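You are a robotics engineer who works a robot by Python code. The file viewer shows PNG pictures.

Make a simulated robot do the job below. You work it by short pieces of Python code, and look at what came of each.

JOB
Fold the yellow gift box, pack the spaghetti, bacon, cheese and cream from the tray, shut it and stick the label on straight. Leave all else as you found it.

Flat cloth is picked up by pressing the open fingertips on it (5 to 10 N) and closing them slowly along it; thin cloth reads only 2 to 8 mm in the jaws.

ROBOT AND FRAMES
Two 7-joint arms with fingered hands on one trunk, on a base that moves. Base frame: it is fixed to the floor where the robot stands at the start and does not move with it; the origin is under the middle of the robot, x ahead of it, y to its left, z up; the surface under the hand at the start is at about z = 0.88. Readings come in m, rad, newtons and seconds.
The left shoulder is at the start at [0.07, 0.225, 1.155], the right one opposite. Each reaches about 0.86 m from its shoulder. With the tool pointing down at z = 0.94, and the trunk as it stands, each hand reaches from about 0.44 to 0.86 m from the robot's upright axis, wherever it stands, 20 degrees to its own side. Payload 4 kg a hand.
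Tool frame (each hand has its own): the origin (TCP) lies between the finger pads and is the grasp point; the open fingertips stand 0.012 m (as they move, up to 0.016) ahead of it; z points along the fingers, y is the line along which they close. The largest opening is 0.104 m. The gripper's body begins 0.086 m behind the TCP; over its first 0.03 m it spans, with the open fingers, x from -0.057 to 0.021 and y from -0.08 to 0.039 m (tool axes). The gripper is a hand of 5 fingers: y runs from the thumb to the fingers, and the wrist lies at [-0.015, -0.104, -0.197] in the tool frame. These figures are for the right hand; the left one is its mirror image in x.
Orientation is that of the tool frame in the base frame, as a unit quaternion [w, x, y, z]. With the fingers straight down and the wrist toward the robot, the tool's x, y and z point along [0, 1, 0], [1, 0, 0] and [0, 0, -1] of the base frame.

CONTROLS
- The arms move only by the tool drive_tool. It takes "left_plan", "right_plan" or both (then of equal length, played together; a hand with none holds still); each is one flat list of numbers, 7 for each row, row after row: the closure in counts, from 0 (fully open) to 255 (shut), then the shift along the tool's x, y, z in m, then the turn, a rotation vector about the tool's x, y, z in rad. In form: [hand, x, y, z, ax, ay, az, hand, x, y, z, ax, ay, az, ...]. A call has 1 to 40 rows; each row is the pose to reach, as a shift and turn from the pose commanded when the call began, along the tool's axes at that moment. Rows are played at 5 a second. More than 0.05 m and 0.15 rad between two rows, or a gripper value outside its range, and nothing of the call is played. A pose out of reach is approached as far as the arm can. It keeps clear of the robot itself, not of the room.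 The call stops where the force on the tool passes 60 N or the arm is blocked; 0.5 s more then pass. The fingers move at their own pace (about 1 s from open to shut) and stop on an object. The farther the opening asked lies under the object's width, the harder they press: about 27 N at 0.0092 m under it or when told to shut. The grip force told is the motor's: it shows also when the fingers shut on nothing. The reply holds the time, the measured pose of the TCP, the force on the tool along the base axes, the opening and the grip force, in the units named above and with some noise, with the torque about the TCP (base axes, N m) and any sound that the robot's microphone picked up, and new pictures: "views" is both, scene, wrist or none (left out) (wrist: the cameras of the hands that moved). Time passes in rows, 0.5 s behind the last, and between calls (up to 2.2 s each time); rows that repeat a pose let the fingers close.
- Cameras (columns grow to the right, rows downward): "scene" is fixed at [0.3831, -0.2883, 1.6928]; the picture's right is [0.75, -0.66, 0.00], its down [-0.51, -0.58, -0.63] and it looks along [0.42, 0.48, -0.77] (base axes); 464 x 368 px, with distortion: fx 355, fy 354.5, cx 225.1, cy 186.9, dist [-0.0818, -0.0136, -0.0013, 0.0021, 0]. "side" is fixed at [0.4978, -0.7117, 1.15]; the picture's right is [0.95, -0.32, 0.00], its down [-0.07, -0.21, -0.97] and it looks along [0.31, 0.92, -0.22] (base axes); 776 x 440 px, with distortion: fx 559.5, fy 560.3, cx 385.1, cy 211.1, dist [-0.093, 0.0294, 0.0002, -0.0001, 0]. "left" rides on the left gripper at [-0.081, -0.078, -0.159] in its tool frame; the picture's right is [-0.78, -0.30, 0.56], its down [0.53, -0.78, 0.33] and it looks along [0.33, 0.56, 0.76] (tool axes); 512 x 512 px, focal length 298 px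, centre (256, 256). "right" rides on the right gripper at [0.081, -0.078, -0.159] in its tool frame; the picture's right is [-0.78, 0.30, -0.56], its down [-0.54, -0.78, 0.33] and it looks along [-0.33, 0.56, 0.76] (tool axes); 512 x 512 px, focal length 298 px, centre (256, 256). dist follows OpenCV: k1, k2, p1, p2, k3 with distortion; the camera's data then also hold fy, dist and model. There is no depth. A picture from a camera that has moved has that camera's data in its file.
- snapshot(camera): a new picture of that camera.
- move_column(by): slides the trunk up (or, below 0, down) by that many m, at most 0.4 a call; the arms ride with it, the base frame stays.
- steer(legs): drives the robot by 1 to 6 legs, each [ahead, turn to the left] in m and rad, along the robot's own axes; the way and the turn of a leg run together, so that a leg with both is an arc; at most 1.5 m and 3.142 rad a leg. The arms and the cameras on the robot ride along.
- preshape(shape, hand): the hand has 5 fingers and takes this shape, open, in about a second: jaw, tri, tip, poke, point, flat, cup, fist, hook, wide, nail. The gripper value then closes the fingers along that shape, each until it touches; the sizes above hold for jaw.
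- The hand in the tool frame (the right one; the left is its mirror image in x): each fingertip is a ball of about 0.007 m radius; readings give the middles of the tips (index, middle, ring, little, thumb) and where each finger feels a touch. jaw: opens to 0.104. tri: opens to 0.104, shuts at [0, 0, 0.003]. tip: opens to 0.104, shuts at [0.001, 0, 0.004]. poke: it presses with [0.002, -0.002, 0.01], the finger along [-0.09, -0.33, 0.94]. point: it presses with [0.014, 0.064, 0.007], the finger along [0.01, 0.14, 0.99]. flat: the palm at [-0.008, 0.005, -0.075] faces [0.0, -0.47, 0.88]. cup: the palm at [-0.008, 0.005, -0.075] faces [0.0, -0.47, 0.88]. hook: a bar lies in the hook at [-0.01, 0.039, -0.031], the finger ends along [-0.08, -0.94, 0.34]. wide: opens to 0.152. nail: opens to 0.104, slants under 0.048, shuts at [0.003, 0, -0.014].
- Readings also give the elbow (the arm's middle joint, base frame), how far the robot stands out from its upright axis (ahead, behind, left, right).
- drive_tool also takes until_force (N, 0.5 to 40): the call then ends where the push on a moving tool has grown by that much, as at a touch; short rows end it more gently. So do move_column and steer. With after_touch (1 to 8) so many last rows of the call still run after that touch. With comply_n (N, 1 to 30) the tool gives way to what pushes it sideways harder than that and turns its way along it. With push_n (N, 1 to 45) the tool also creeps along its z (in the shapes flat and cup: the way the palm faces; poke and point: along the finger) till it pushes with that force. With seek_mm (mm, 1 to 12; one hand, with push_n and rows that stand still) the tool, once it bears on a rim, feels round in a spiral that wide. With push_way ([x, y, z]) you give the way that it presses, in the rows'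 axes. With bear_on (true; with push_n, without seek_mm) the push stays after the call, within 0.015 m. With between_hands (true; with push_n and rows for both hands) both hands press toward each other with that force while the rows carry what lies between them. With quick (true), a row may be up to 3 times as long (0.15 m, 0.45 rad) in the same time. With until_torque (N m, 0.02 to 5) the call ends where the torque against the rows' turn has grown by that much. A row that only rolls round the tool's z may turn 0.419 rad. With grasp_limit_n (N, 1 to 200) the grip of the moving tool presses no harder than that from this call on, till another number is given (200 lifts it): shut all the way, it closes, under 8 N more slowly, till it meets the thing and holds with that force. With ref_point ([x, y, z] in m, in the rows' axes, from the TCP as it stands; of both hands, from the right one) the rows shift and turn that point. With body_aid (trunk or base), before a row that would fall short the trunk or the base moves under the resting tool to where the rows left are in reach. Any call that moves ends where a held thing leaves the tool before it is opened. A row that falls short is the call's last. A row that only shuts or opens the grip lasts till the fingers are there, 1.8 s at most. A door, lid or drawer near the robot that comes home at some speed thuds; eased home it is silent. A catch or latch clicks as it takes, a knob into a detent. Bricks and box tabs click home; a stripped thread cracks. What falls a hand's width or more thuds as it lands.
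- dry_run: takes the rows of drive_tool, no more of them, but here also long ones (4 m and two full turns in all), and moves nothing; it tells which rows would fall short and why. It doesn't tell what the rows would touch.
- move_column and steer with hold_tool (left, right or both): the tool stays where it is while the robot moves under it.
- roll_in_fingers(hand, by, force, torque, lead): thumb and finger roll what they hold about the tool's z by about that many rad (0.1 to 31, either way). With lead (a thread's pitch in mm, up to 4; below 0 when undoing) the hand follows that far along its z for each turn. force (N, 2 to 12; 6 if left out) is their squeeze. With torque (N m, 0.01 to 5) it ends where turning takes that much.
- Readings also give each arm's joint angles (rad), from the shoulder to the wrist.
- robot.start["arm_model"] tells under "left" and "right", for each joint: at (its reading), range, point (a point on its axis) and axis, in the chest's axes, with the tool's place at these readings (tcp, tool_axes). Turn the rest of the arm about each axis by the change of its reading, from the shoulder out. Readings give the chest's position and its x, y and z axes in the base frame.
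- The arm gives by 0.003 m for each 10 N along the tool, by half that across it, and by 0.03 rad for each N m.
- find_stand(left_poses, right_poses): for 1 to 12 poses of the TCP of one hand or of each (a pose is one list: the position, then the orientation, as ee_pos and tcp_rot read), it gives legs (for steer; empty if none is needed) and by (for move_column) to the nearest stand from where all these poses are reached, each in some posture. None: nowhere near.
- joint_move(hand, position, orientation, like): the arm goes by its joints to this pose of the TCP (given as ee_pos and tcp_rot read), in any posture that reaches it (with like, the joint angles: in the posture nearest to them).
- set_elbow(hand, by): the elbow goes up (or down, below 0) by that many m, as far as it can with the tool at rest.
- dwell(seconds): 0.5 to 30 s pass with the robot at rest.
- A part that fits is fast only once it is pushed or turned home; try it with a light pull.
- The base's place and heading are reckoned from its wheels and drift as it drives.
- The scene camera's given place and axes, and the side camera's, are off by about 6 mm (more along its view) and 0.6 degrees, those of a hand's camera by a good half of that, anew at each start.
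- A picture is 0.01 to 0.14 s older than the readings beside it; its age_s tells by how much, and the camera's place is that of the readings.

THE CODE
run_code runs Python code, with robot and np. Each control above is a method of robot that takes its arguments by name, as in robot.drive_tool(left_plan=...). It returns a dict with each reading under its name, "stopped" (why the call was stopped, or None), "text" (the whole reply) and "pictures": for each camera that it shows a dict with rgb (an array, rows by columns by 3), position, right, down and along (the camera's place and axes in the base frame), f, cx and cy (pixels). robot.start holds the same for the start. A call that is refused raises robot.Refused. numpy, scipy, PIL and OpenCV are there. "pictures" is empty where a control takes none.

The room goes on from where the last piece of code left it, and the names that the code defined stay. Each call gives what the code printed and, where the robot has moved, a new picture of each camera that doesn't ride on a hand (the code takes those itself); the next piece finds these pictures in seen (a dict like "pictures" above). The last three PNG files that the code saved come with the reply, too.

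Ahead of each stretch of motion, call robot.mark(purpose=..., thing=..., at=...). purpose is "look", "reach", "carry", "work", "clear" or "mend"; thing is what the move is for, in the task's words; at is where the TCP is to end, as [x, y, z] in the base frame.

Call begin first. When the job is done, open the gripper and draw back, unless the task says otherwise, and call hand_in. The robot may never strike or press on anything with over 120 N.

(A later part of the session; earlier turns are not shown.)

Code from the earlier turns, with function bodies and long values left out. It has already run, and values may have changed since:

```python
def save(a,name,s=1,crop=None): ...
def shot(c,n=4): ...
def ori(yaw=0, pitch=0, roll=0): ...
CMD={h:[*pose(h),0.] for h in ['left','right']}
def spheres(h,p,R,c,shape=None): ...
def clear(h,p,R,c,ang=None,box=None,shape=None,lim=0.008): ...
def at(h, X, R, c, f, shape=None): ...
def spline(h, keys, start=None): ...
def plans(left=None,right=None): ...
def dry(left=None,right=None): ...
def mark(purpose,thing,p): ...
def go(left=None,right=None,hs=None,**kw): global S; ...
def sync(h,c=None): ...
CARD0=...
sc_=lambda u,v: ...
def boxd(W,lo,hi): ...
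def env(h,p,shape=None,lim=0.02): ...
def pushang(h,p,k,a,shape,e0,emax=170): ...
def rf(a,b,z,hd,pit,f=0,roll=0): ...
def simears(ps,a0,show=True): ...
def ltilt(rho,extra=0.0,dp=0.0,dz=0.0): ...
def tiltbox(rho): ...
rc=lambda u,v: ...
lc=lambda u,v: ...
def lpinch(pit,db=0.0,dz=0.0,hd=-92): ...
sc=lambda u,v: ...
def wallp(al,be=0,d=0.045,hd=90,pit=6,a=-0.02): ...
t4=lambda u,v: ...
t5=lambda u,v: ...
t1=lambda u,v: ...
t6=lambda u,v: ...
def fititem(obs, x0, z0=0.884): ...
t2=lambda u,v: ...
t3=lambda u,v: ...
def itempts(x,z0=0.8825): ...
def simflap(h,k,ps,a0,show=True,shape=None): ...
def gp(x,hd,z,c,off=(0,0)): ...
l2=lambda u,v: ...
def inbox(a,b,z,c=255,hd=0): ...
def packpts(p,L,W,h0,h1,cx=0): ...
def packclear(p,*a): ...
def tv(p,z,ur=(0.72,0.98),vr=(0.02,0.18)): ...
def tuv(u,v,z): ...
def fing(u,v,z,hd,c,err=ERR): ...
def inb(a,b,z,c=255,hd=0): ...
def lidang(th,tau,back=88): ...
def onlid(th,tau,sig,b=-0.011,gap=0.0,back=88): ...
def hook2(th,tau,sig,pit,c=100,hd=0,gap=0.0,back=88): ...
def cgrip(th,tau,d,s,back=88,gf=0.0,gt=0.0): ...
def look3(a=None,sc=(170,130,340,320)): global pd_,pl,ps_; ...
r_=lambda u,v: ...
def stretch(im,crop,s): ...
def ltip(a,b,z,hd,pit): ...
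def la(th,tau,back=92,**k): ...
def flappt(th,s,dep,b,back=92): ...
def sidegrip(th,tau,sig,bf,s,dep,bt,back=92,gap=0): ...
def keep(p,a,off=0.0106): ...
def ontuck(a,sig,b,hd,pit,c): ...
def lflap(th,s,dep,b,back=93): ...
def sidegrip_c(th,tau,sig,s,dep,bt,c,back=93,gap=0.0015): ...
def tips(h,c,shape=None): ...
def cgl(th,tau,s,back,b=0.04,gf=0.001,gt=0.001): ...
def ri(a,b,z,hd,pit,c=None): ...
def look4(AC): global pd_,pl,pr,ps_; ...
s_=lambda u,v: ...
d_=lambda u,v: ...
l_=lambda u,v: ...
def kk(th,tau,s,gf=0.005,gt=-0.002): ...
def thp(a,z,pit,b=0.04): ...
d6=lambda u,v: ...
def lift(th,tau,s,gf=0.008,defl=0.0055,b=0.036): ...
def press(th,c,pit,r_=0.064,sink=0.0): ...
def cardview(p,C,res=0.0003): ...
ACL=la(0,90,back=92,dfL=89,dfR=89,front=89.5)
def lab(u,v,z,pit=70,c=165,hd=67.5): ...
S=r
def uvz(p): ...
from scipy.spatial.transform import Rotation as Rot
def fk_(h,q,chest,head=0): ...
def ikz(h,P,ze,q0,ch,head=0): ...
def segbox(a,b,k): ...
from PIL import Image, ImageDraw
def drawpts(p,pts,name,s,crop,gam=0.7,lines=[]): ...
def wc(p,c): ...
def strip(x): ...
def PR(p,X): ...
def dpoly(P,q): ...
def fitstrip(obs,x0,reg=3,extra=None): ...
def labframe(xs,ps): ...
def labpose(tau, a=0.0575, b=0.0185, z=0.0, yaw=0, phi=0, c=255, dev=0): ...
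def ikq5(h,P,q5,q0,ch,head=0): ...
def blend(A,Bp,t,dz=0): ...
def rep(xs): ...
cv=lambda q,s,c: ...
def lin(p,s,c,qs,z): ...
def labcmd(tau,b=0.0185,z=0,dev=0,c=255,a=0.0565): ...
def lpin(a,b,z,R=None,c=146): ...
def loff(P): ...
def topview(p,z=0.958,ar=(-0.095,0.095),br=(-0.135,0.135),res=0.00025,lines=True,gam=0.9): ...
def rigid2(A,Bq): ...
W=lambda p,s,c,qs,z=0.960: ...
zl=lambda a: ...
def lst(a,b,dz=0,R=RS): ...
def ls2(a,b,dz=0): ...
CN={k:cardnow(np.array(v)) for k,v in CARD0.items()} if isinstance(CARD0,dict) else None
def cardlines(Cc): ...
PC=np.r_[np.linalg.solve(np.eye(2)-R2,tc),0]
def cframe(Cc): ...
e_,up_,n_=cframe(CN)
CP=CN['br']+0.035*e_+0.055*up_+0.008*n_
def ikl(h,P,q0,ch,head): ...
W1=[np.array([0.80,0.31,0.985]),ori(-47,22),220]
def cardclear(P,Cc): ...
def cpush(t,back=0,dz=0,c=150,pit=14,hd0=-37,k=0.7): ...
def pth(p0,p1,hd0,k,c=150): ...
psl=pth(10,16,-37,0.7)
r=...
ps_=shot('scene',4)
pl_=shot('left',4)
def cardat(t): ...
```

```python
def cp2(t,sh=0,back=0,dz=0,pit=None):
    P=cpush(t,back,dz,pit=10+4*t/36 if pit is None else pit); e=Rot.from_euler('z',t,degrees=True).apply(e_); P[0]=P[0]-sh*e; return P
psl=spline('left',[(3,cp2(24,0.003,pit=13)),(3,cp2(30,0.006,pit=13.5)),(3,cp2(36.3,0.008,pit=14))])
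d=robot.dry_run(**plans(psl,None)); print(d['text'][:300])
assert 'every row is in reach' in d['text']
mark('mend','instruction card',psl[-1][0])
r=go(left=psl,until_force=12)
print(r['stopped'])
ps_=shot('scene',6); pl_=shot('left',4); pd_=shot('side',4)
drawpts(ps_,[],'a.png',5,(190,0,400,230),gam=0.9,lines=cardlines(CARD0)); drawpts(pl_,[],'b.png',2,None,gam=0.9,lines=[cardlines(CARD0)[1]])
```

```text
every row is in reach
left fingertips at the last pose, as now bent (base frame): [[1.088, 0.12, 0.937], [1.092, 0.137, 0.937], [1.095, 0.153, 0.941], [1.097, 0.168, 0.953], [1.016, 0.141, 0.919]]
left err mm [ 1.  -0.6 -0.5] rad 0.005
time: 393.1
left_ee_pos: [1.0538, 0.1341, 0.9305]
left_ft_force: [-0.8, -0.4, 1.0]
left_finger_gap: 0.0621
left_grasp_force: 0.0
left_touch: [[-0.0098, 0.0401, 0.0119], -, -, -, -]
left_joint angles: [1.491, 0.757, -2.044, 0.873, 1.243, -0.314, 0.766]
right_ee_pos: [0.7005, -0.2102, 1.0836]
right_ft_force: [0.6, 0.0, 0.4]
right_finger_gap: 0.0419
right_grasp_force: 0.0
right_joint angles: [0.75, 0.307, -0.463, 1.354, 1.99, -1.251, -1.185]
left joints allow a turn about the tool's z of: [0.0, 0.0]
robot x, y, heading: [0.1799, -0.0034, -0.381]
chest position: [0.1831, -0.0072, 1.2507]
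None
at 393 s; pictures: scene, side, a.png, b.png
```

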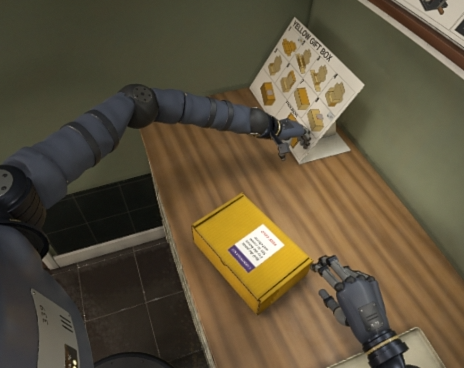

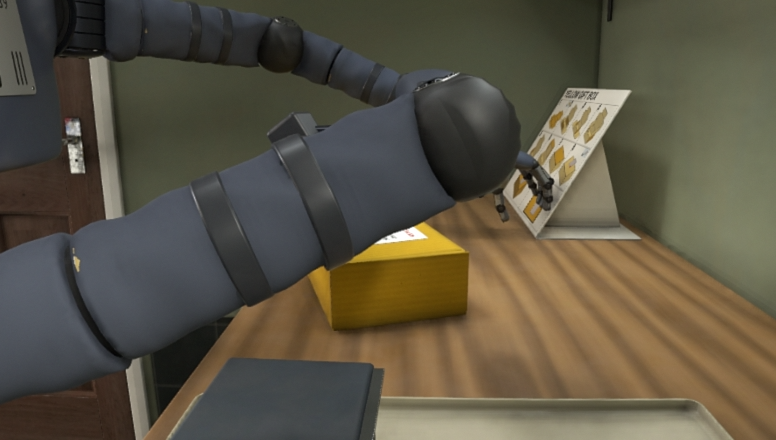

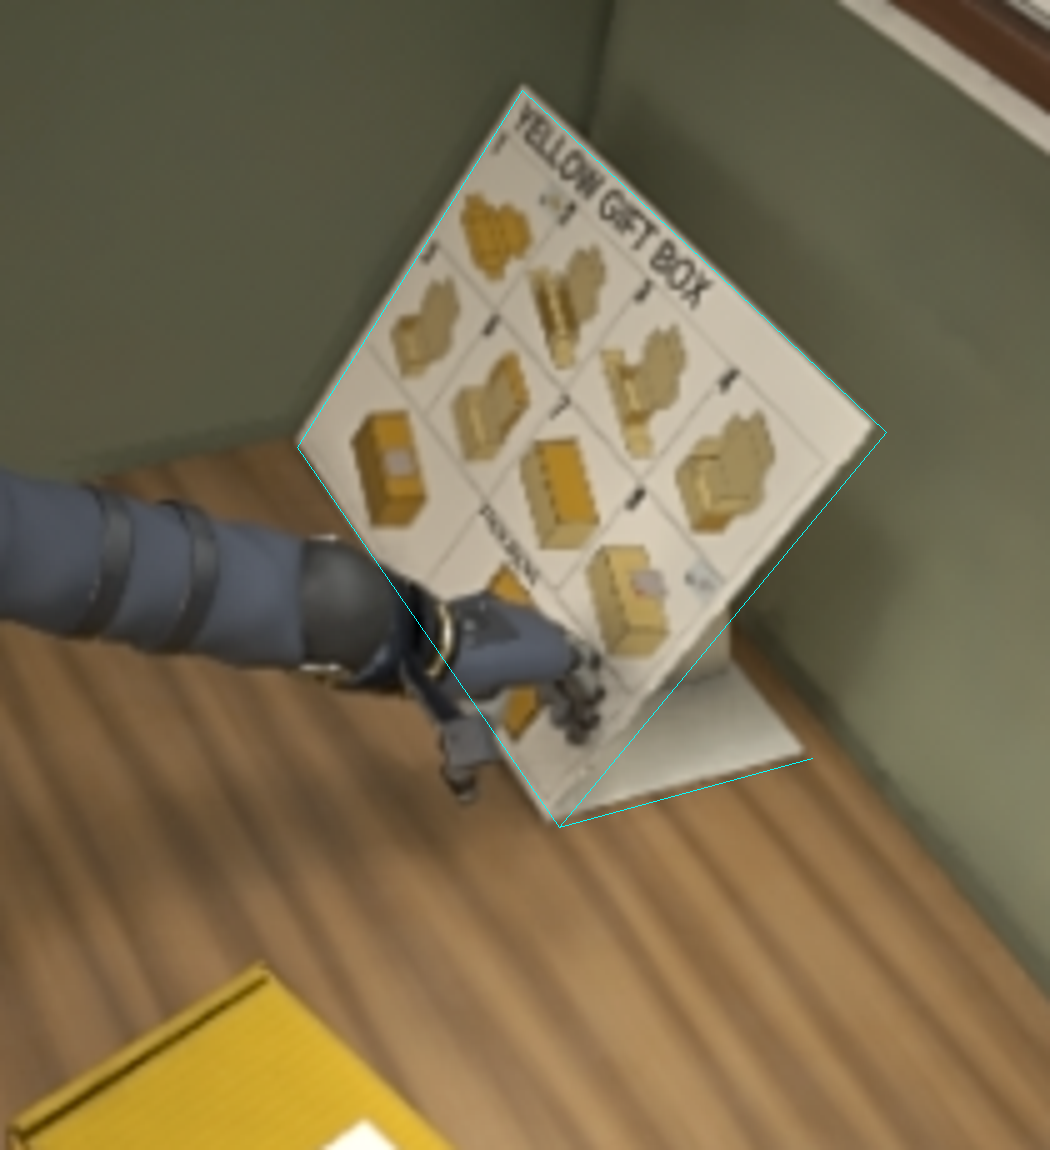

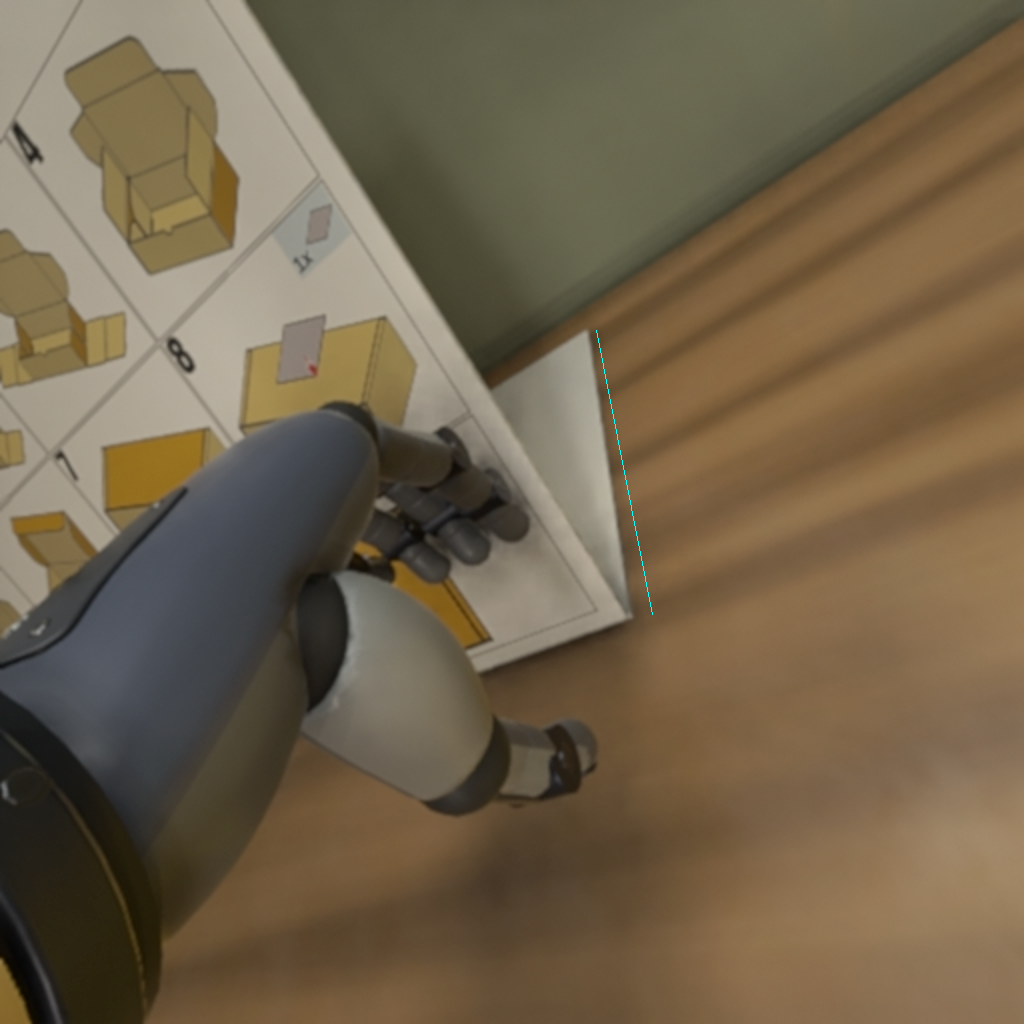

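```python
A0=CMD['left']
LE=[np.array([0.76,0.21,1.11]),ori(-22,4),0]
psl=spline('left',[(3,[A0[0]+np.array([-0.035,0.012,0.018]),A0[1],150]),(5,[np.array([0.90,0.18,1.03]),ori(-16,9),90]),(6,LE)])
RE=[np.array([0.60,-0.27,1.15]),ori(50,36),0]
psr=spline('right',[(14,RE)])
d=robot.dry_run(**plans(psl,psr)); print(d['text'][:200])
print([clear('left',p[0],p[1],p[2],ang=ACL,lim=0.03) for p in psl[::2]],[cardclear(p,CARD0) for p in psl[:5]])
assert 'every row is in reach' in d['text']
mark('clear','instruction card',LE[0])
r=go(left=psl,right=psr); print(r['stopped'],S['right_elbow'])
ps_=shot('scene',8); pd_=shot('side',8); pl_=shot('left',6); pr=shot('right',6)
st=robot.start['pictures']
def pair(a,b,name,s):
    im=Image.fromarray(np.vstack([np.asarray(a).astype(np.uint8),np.asarray(b).astype(np.uint8)])); im.resize((int(im.width*s),int(im.height*s)),Image.BICUBIC).save(name)
pair(st['scene']['rgb'],ps_['rgb'],'a.png',2); pair(st['side']['rgb'],pd_['rgb'],'b.png',1.6); save(pl_['rgb'],'c.png',2)
```

```text
every row is in reach
left fingertips at the last pose, as now bent (base frame): [[0.792, 0.189, 1.109], [0.799, 0.205, 1.109], [0.805, 0.22, 1.113], [0.813, 0.234, 1.125], [0.723, 0.224, 1.105]]
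rig
[[], [], [], [], [], [], []] [(np.str_('f0'), 8), (np.str_('f0'), 24), (np.str_('f0'), 42), (np.str_('f0'), 63), (np.str_('f0'), 89)]
left err mm [-1.5 -1.1 -0.8] rad 0.007
right err mm [ 0.9 -0.3  0.5] rad 0.004
time: 396.4
left_ee_pos: [0.7585, 0.2089, 1.1092]
left_ft_force: [1.4, 0.0, -0.3]
left_finger_gap: 0.1509
left_grasp_force: 0.1
left_joint angles: [1.967, 1.674, -1.782, 2.157, 1.283, -1.115, 0.543]
right_ee_pos: [0.6009, -0.2703, 1.1505]
right_ft_force: [0.4, -0.3, 0.1]
right_finger_gap: 0.0968
right_grasp_force: 0.1
right_joint angles: [0.668, 0.757, -0.386, 2.035, 1.698, -1.038, -0.468]
left joints allow a turn about the tool's z of: [3.491, -2.443]
right joints allow a turn about the tool's z of: [2.793, -2.967]
robot x, y, heading: [0.1799, -0.0034, -0.381]
chest position: [0.1831, -0.0055, 1.2537]
None [0.2361, -0.5083, 1.0728]
at 398 s; pictures: scene, side, a.png, b.png, c.png
```

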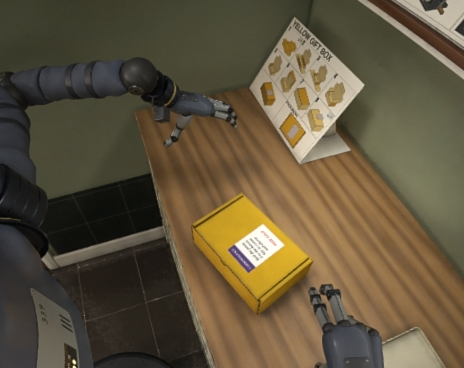

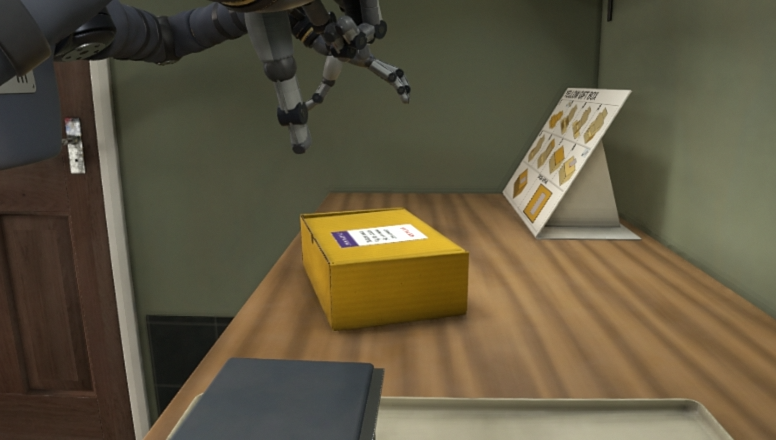

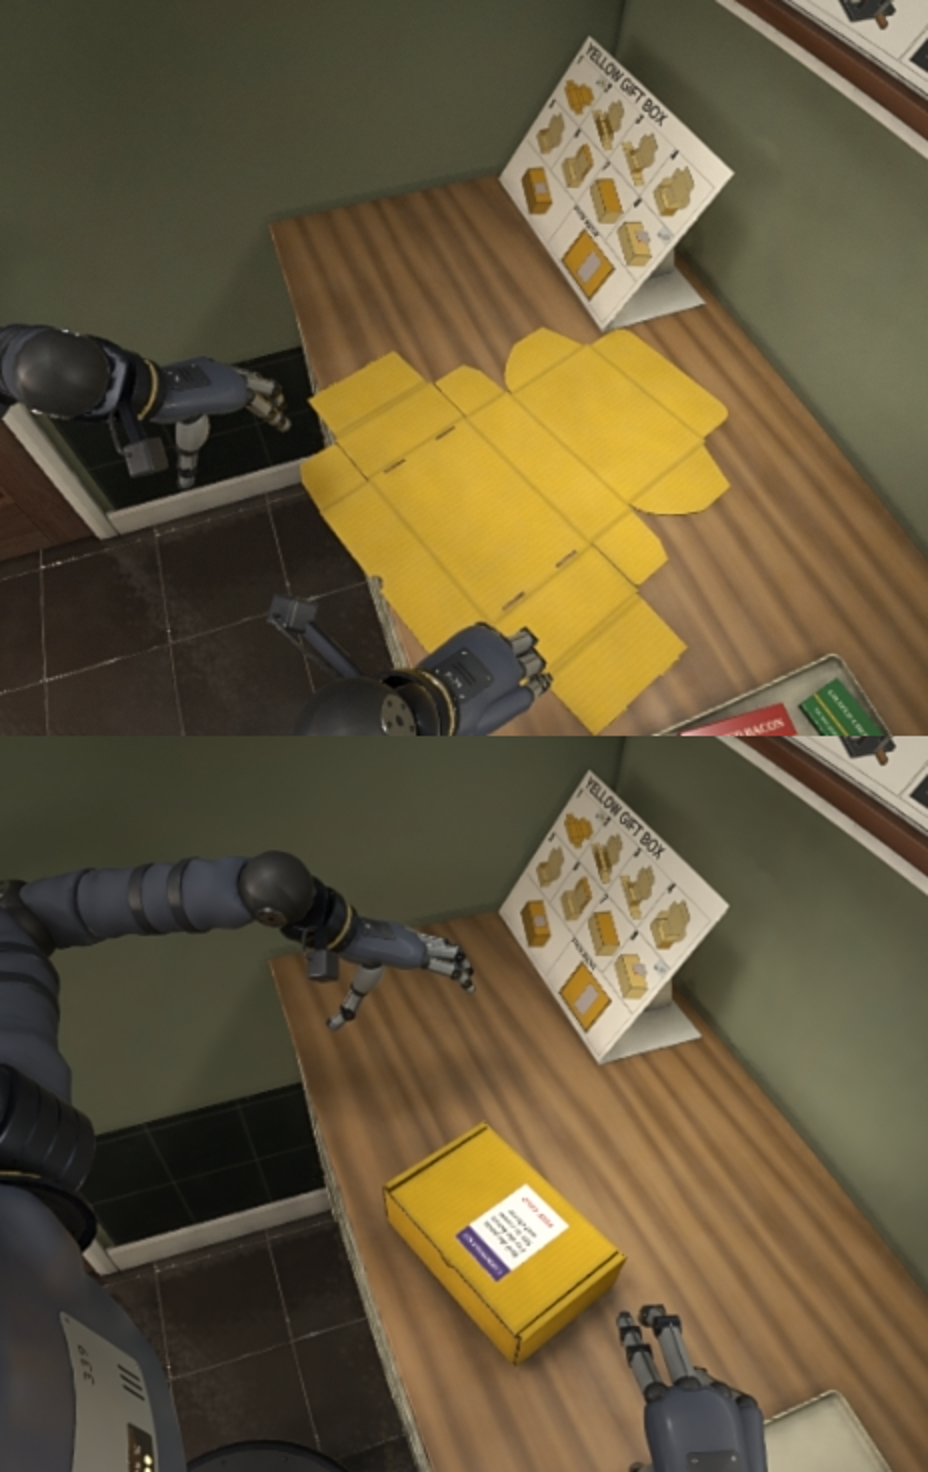

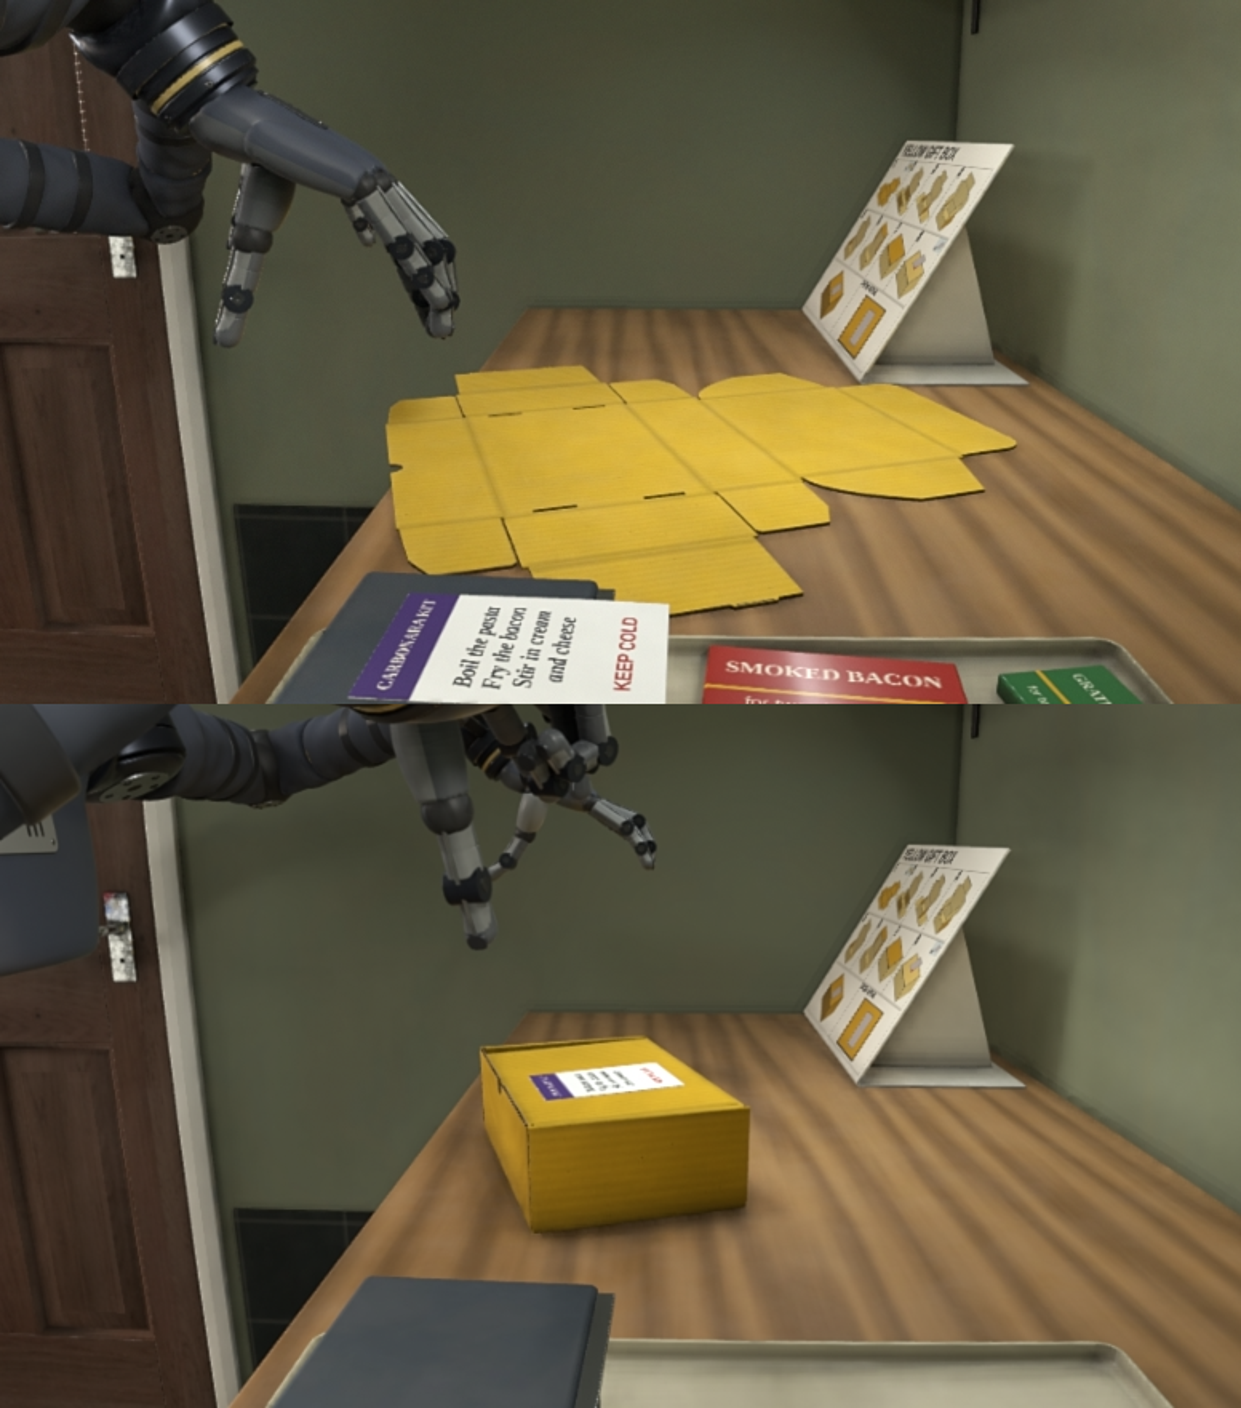

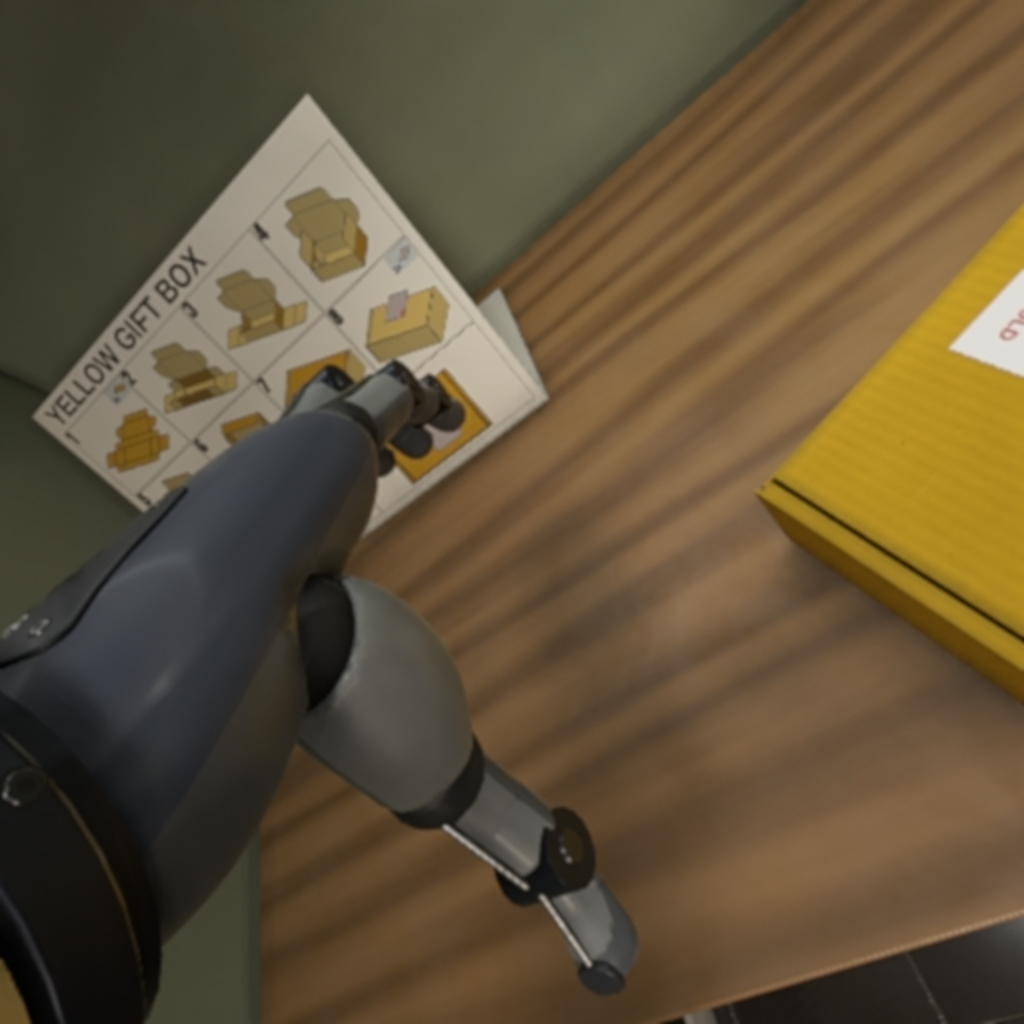

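```python
topview(ps_,lines=False).save('a.png'); drawpts(pr,[],'b.png',2,None,gam=0.85)
import cv2
# card face, rectified from the scene picture of the start
src=np.float32([cv(q,5,(190,0)) for q in [(522,90),(886,432),(557,828),(296,445)]]); dst=np.float32([(0,0),(1260,0),(1260,900),(0,900)])
im=cv2.warpPerspective(np.asarray(st['scene']['rgb']).astype(np.uint8),cv2.getPerspectiveTransform(src,dst),(1260,900),flags=cv2.INTER_CUBIC); Image.fromarray(im).save('c.png')
tvw=np.asarray(topview(ps_,lines=False)).astype(float); m=(tvw[...,2]>0.5*(tvw[200,600,2]+tvw[200,300,2])); m[:100]=0; m[490:]=0; m[:,:400]=0; m[:,850:]=0
rows=np.arange(160,480); Le=[np.where(m[r])[0].min() for r in rows]; Re=[np.where(m[r])[0].max() for r in rows]
print('label edges deg',np.degrees(np.arctan(np.polyfit(rows,Le,1)[0])),np.degrees(np.arctan(np.polyfit(rows,Re,1)[0])),'centre b',0.135-0.00025*(np.mean(Le)+np.mean(Re))/2)
lum=tvw.sum(2); rr=np.arange(90,660)
for lo,hi in ((50,110),(970,1025)): print('seam deg',np.degrees(np.arctan(np.polyfit(rr,[lo+np.argmin(lum[r,lo:hi]) for r in rr],1)[0])))
```

```text
label edges deg 0.709960563407931 0.2531212973968817 centre b -0.01781171875000001
seam deg 0.5528534064366223
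seam deg 0.1802657308276654
at 398 s; pictures: a.png, b.png, c.png
```

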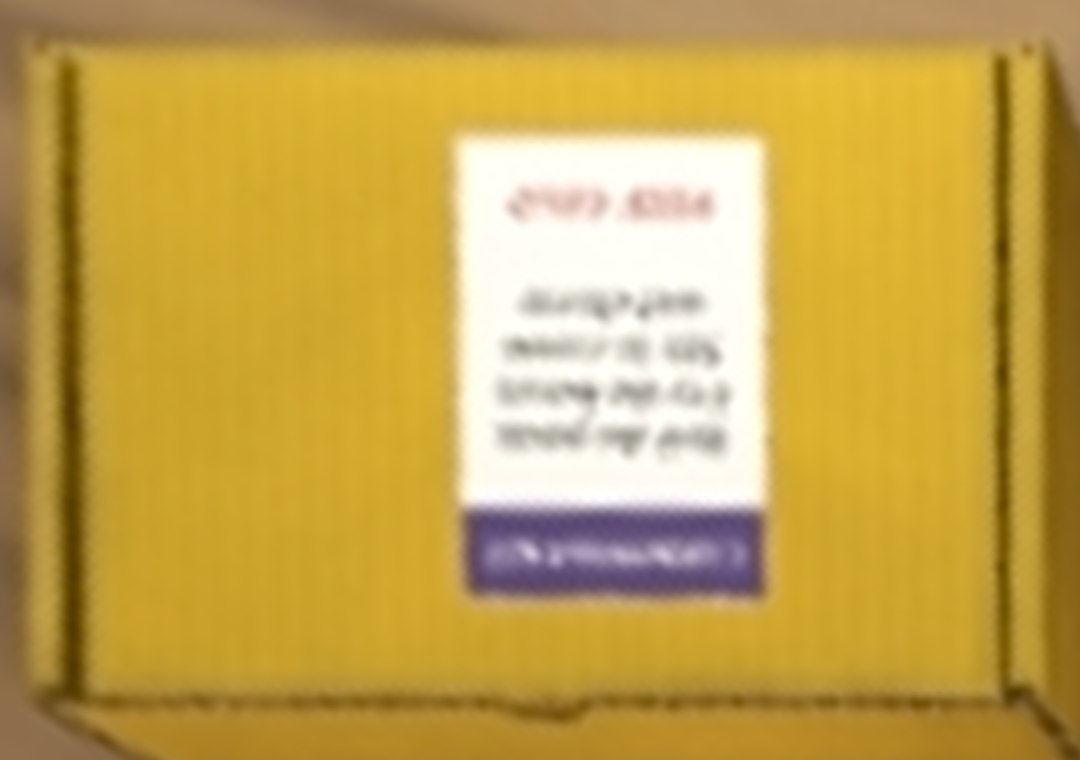

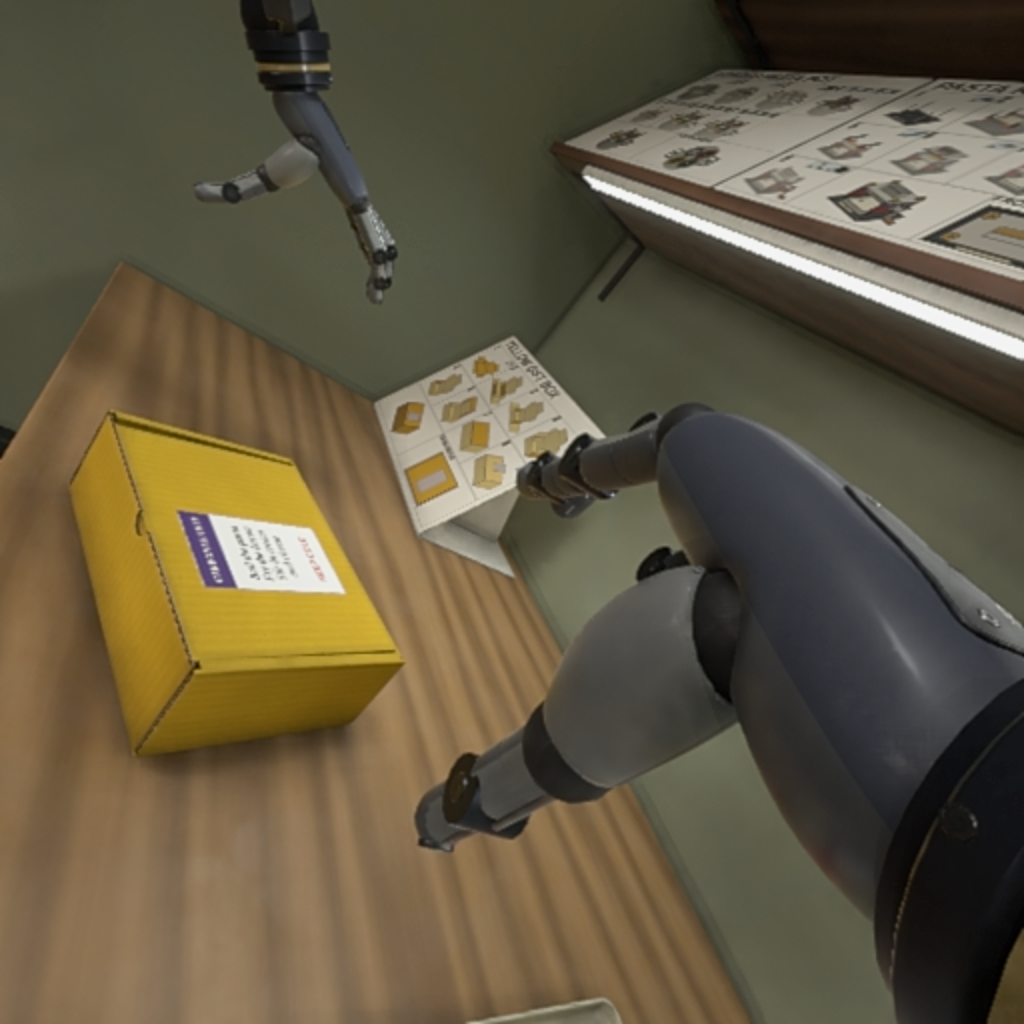

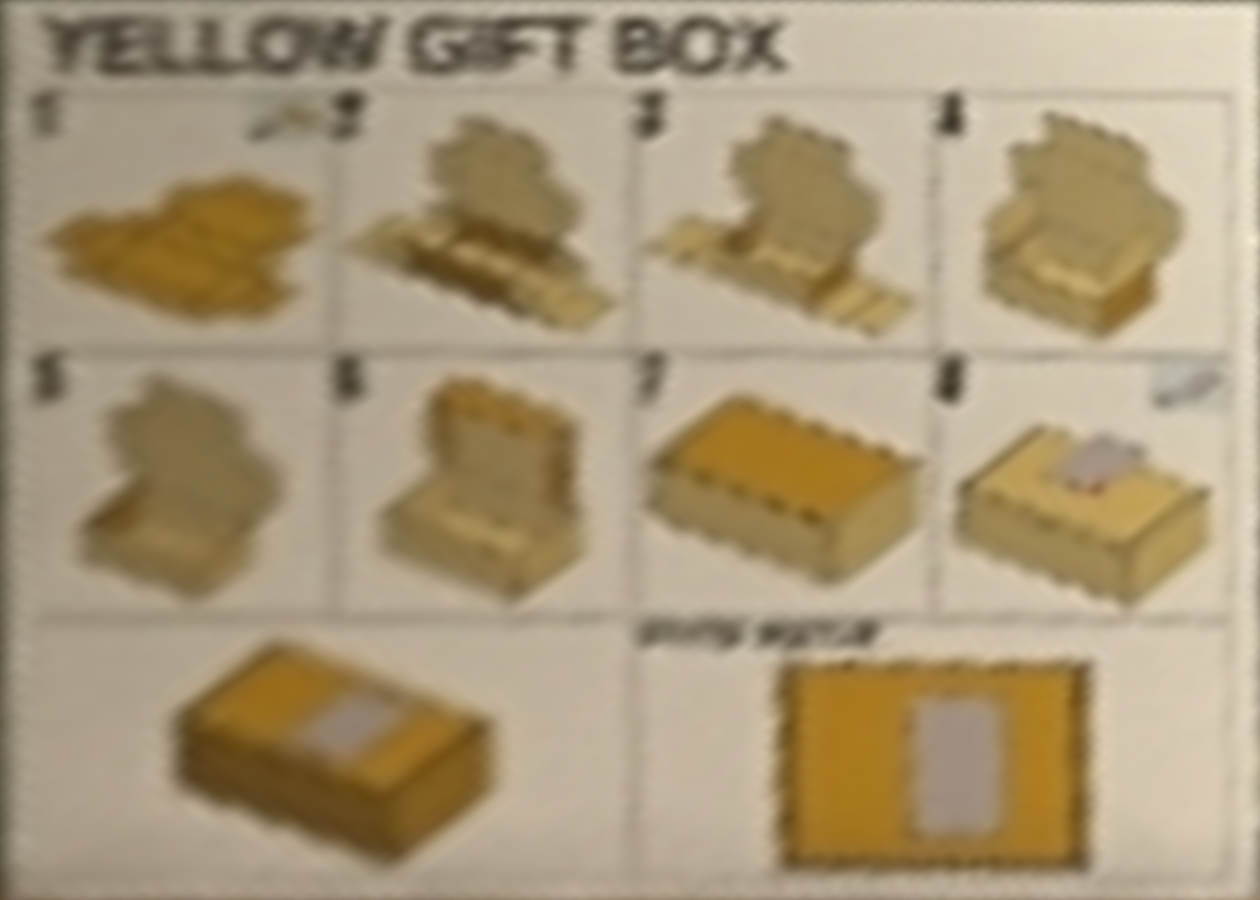

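Request:
hand_in()

```text
Handed in.
```

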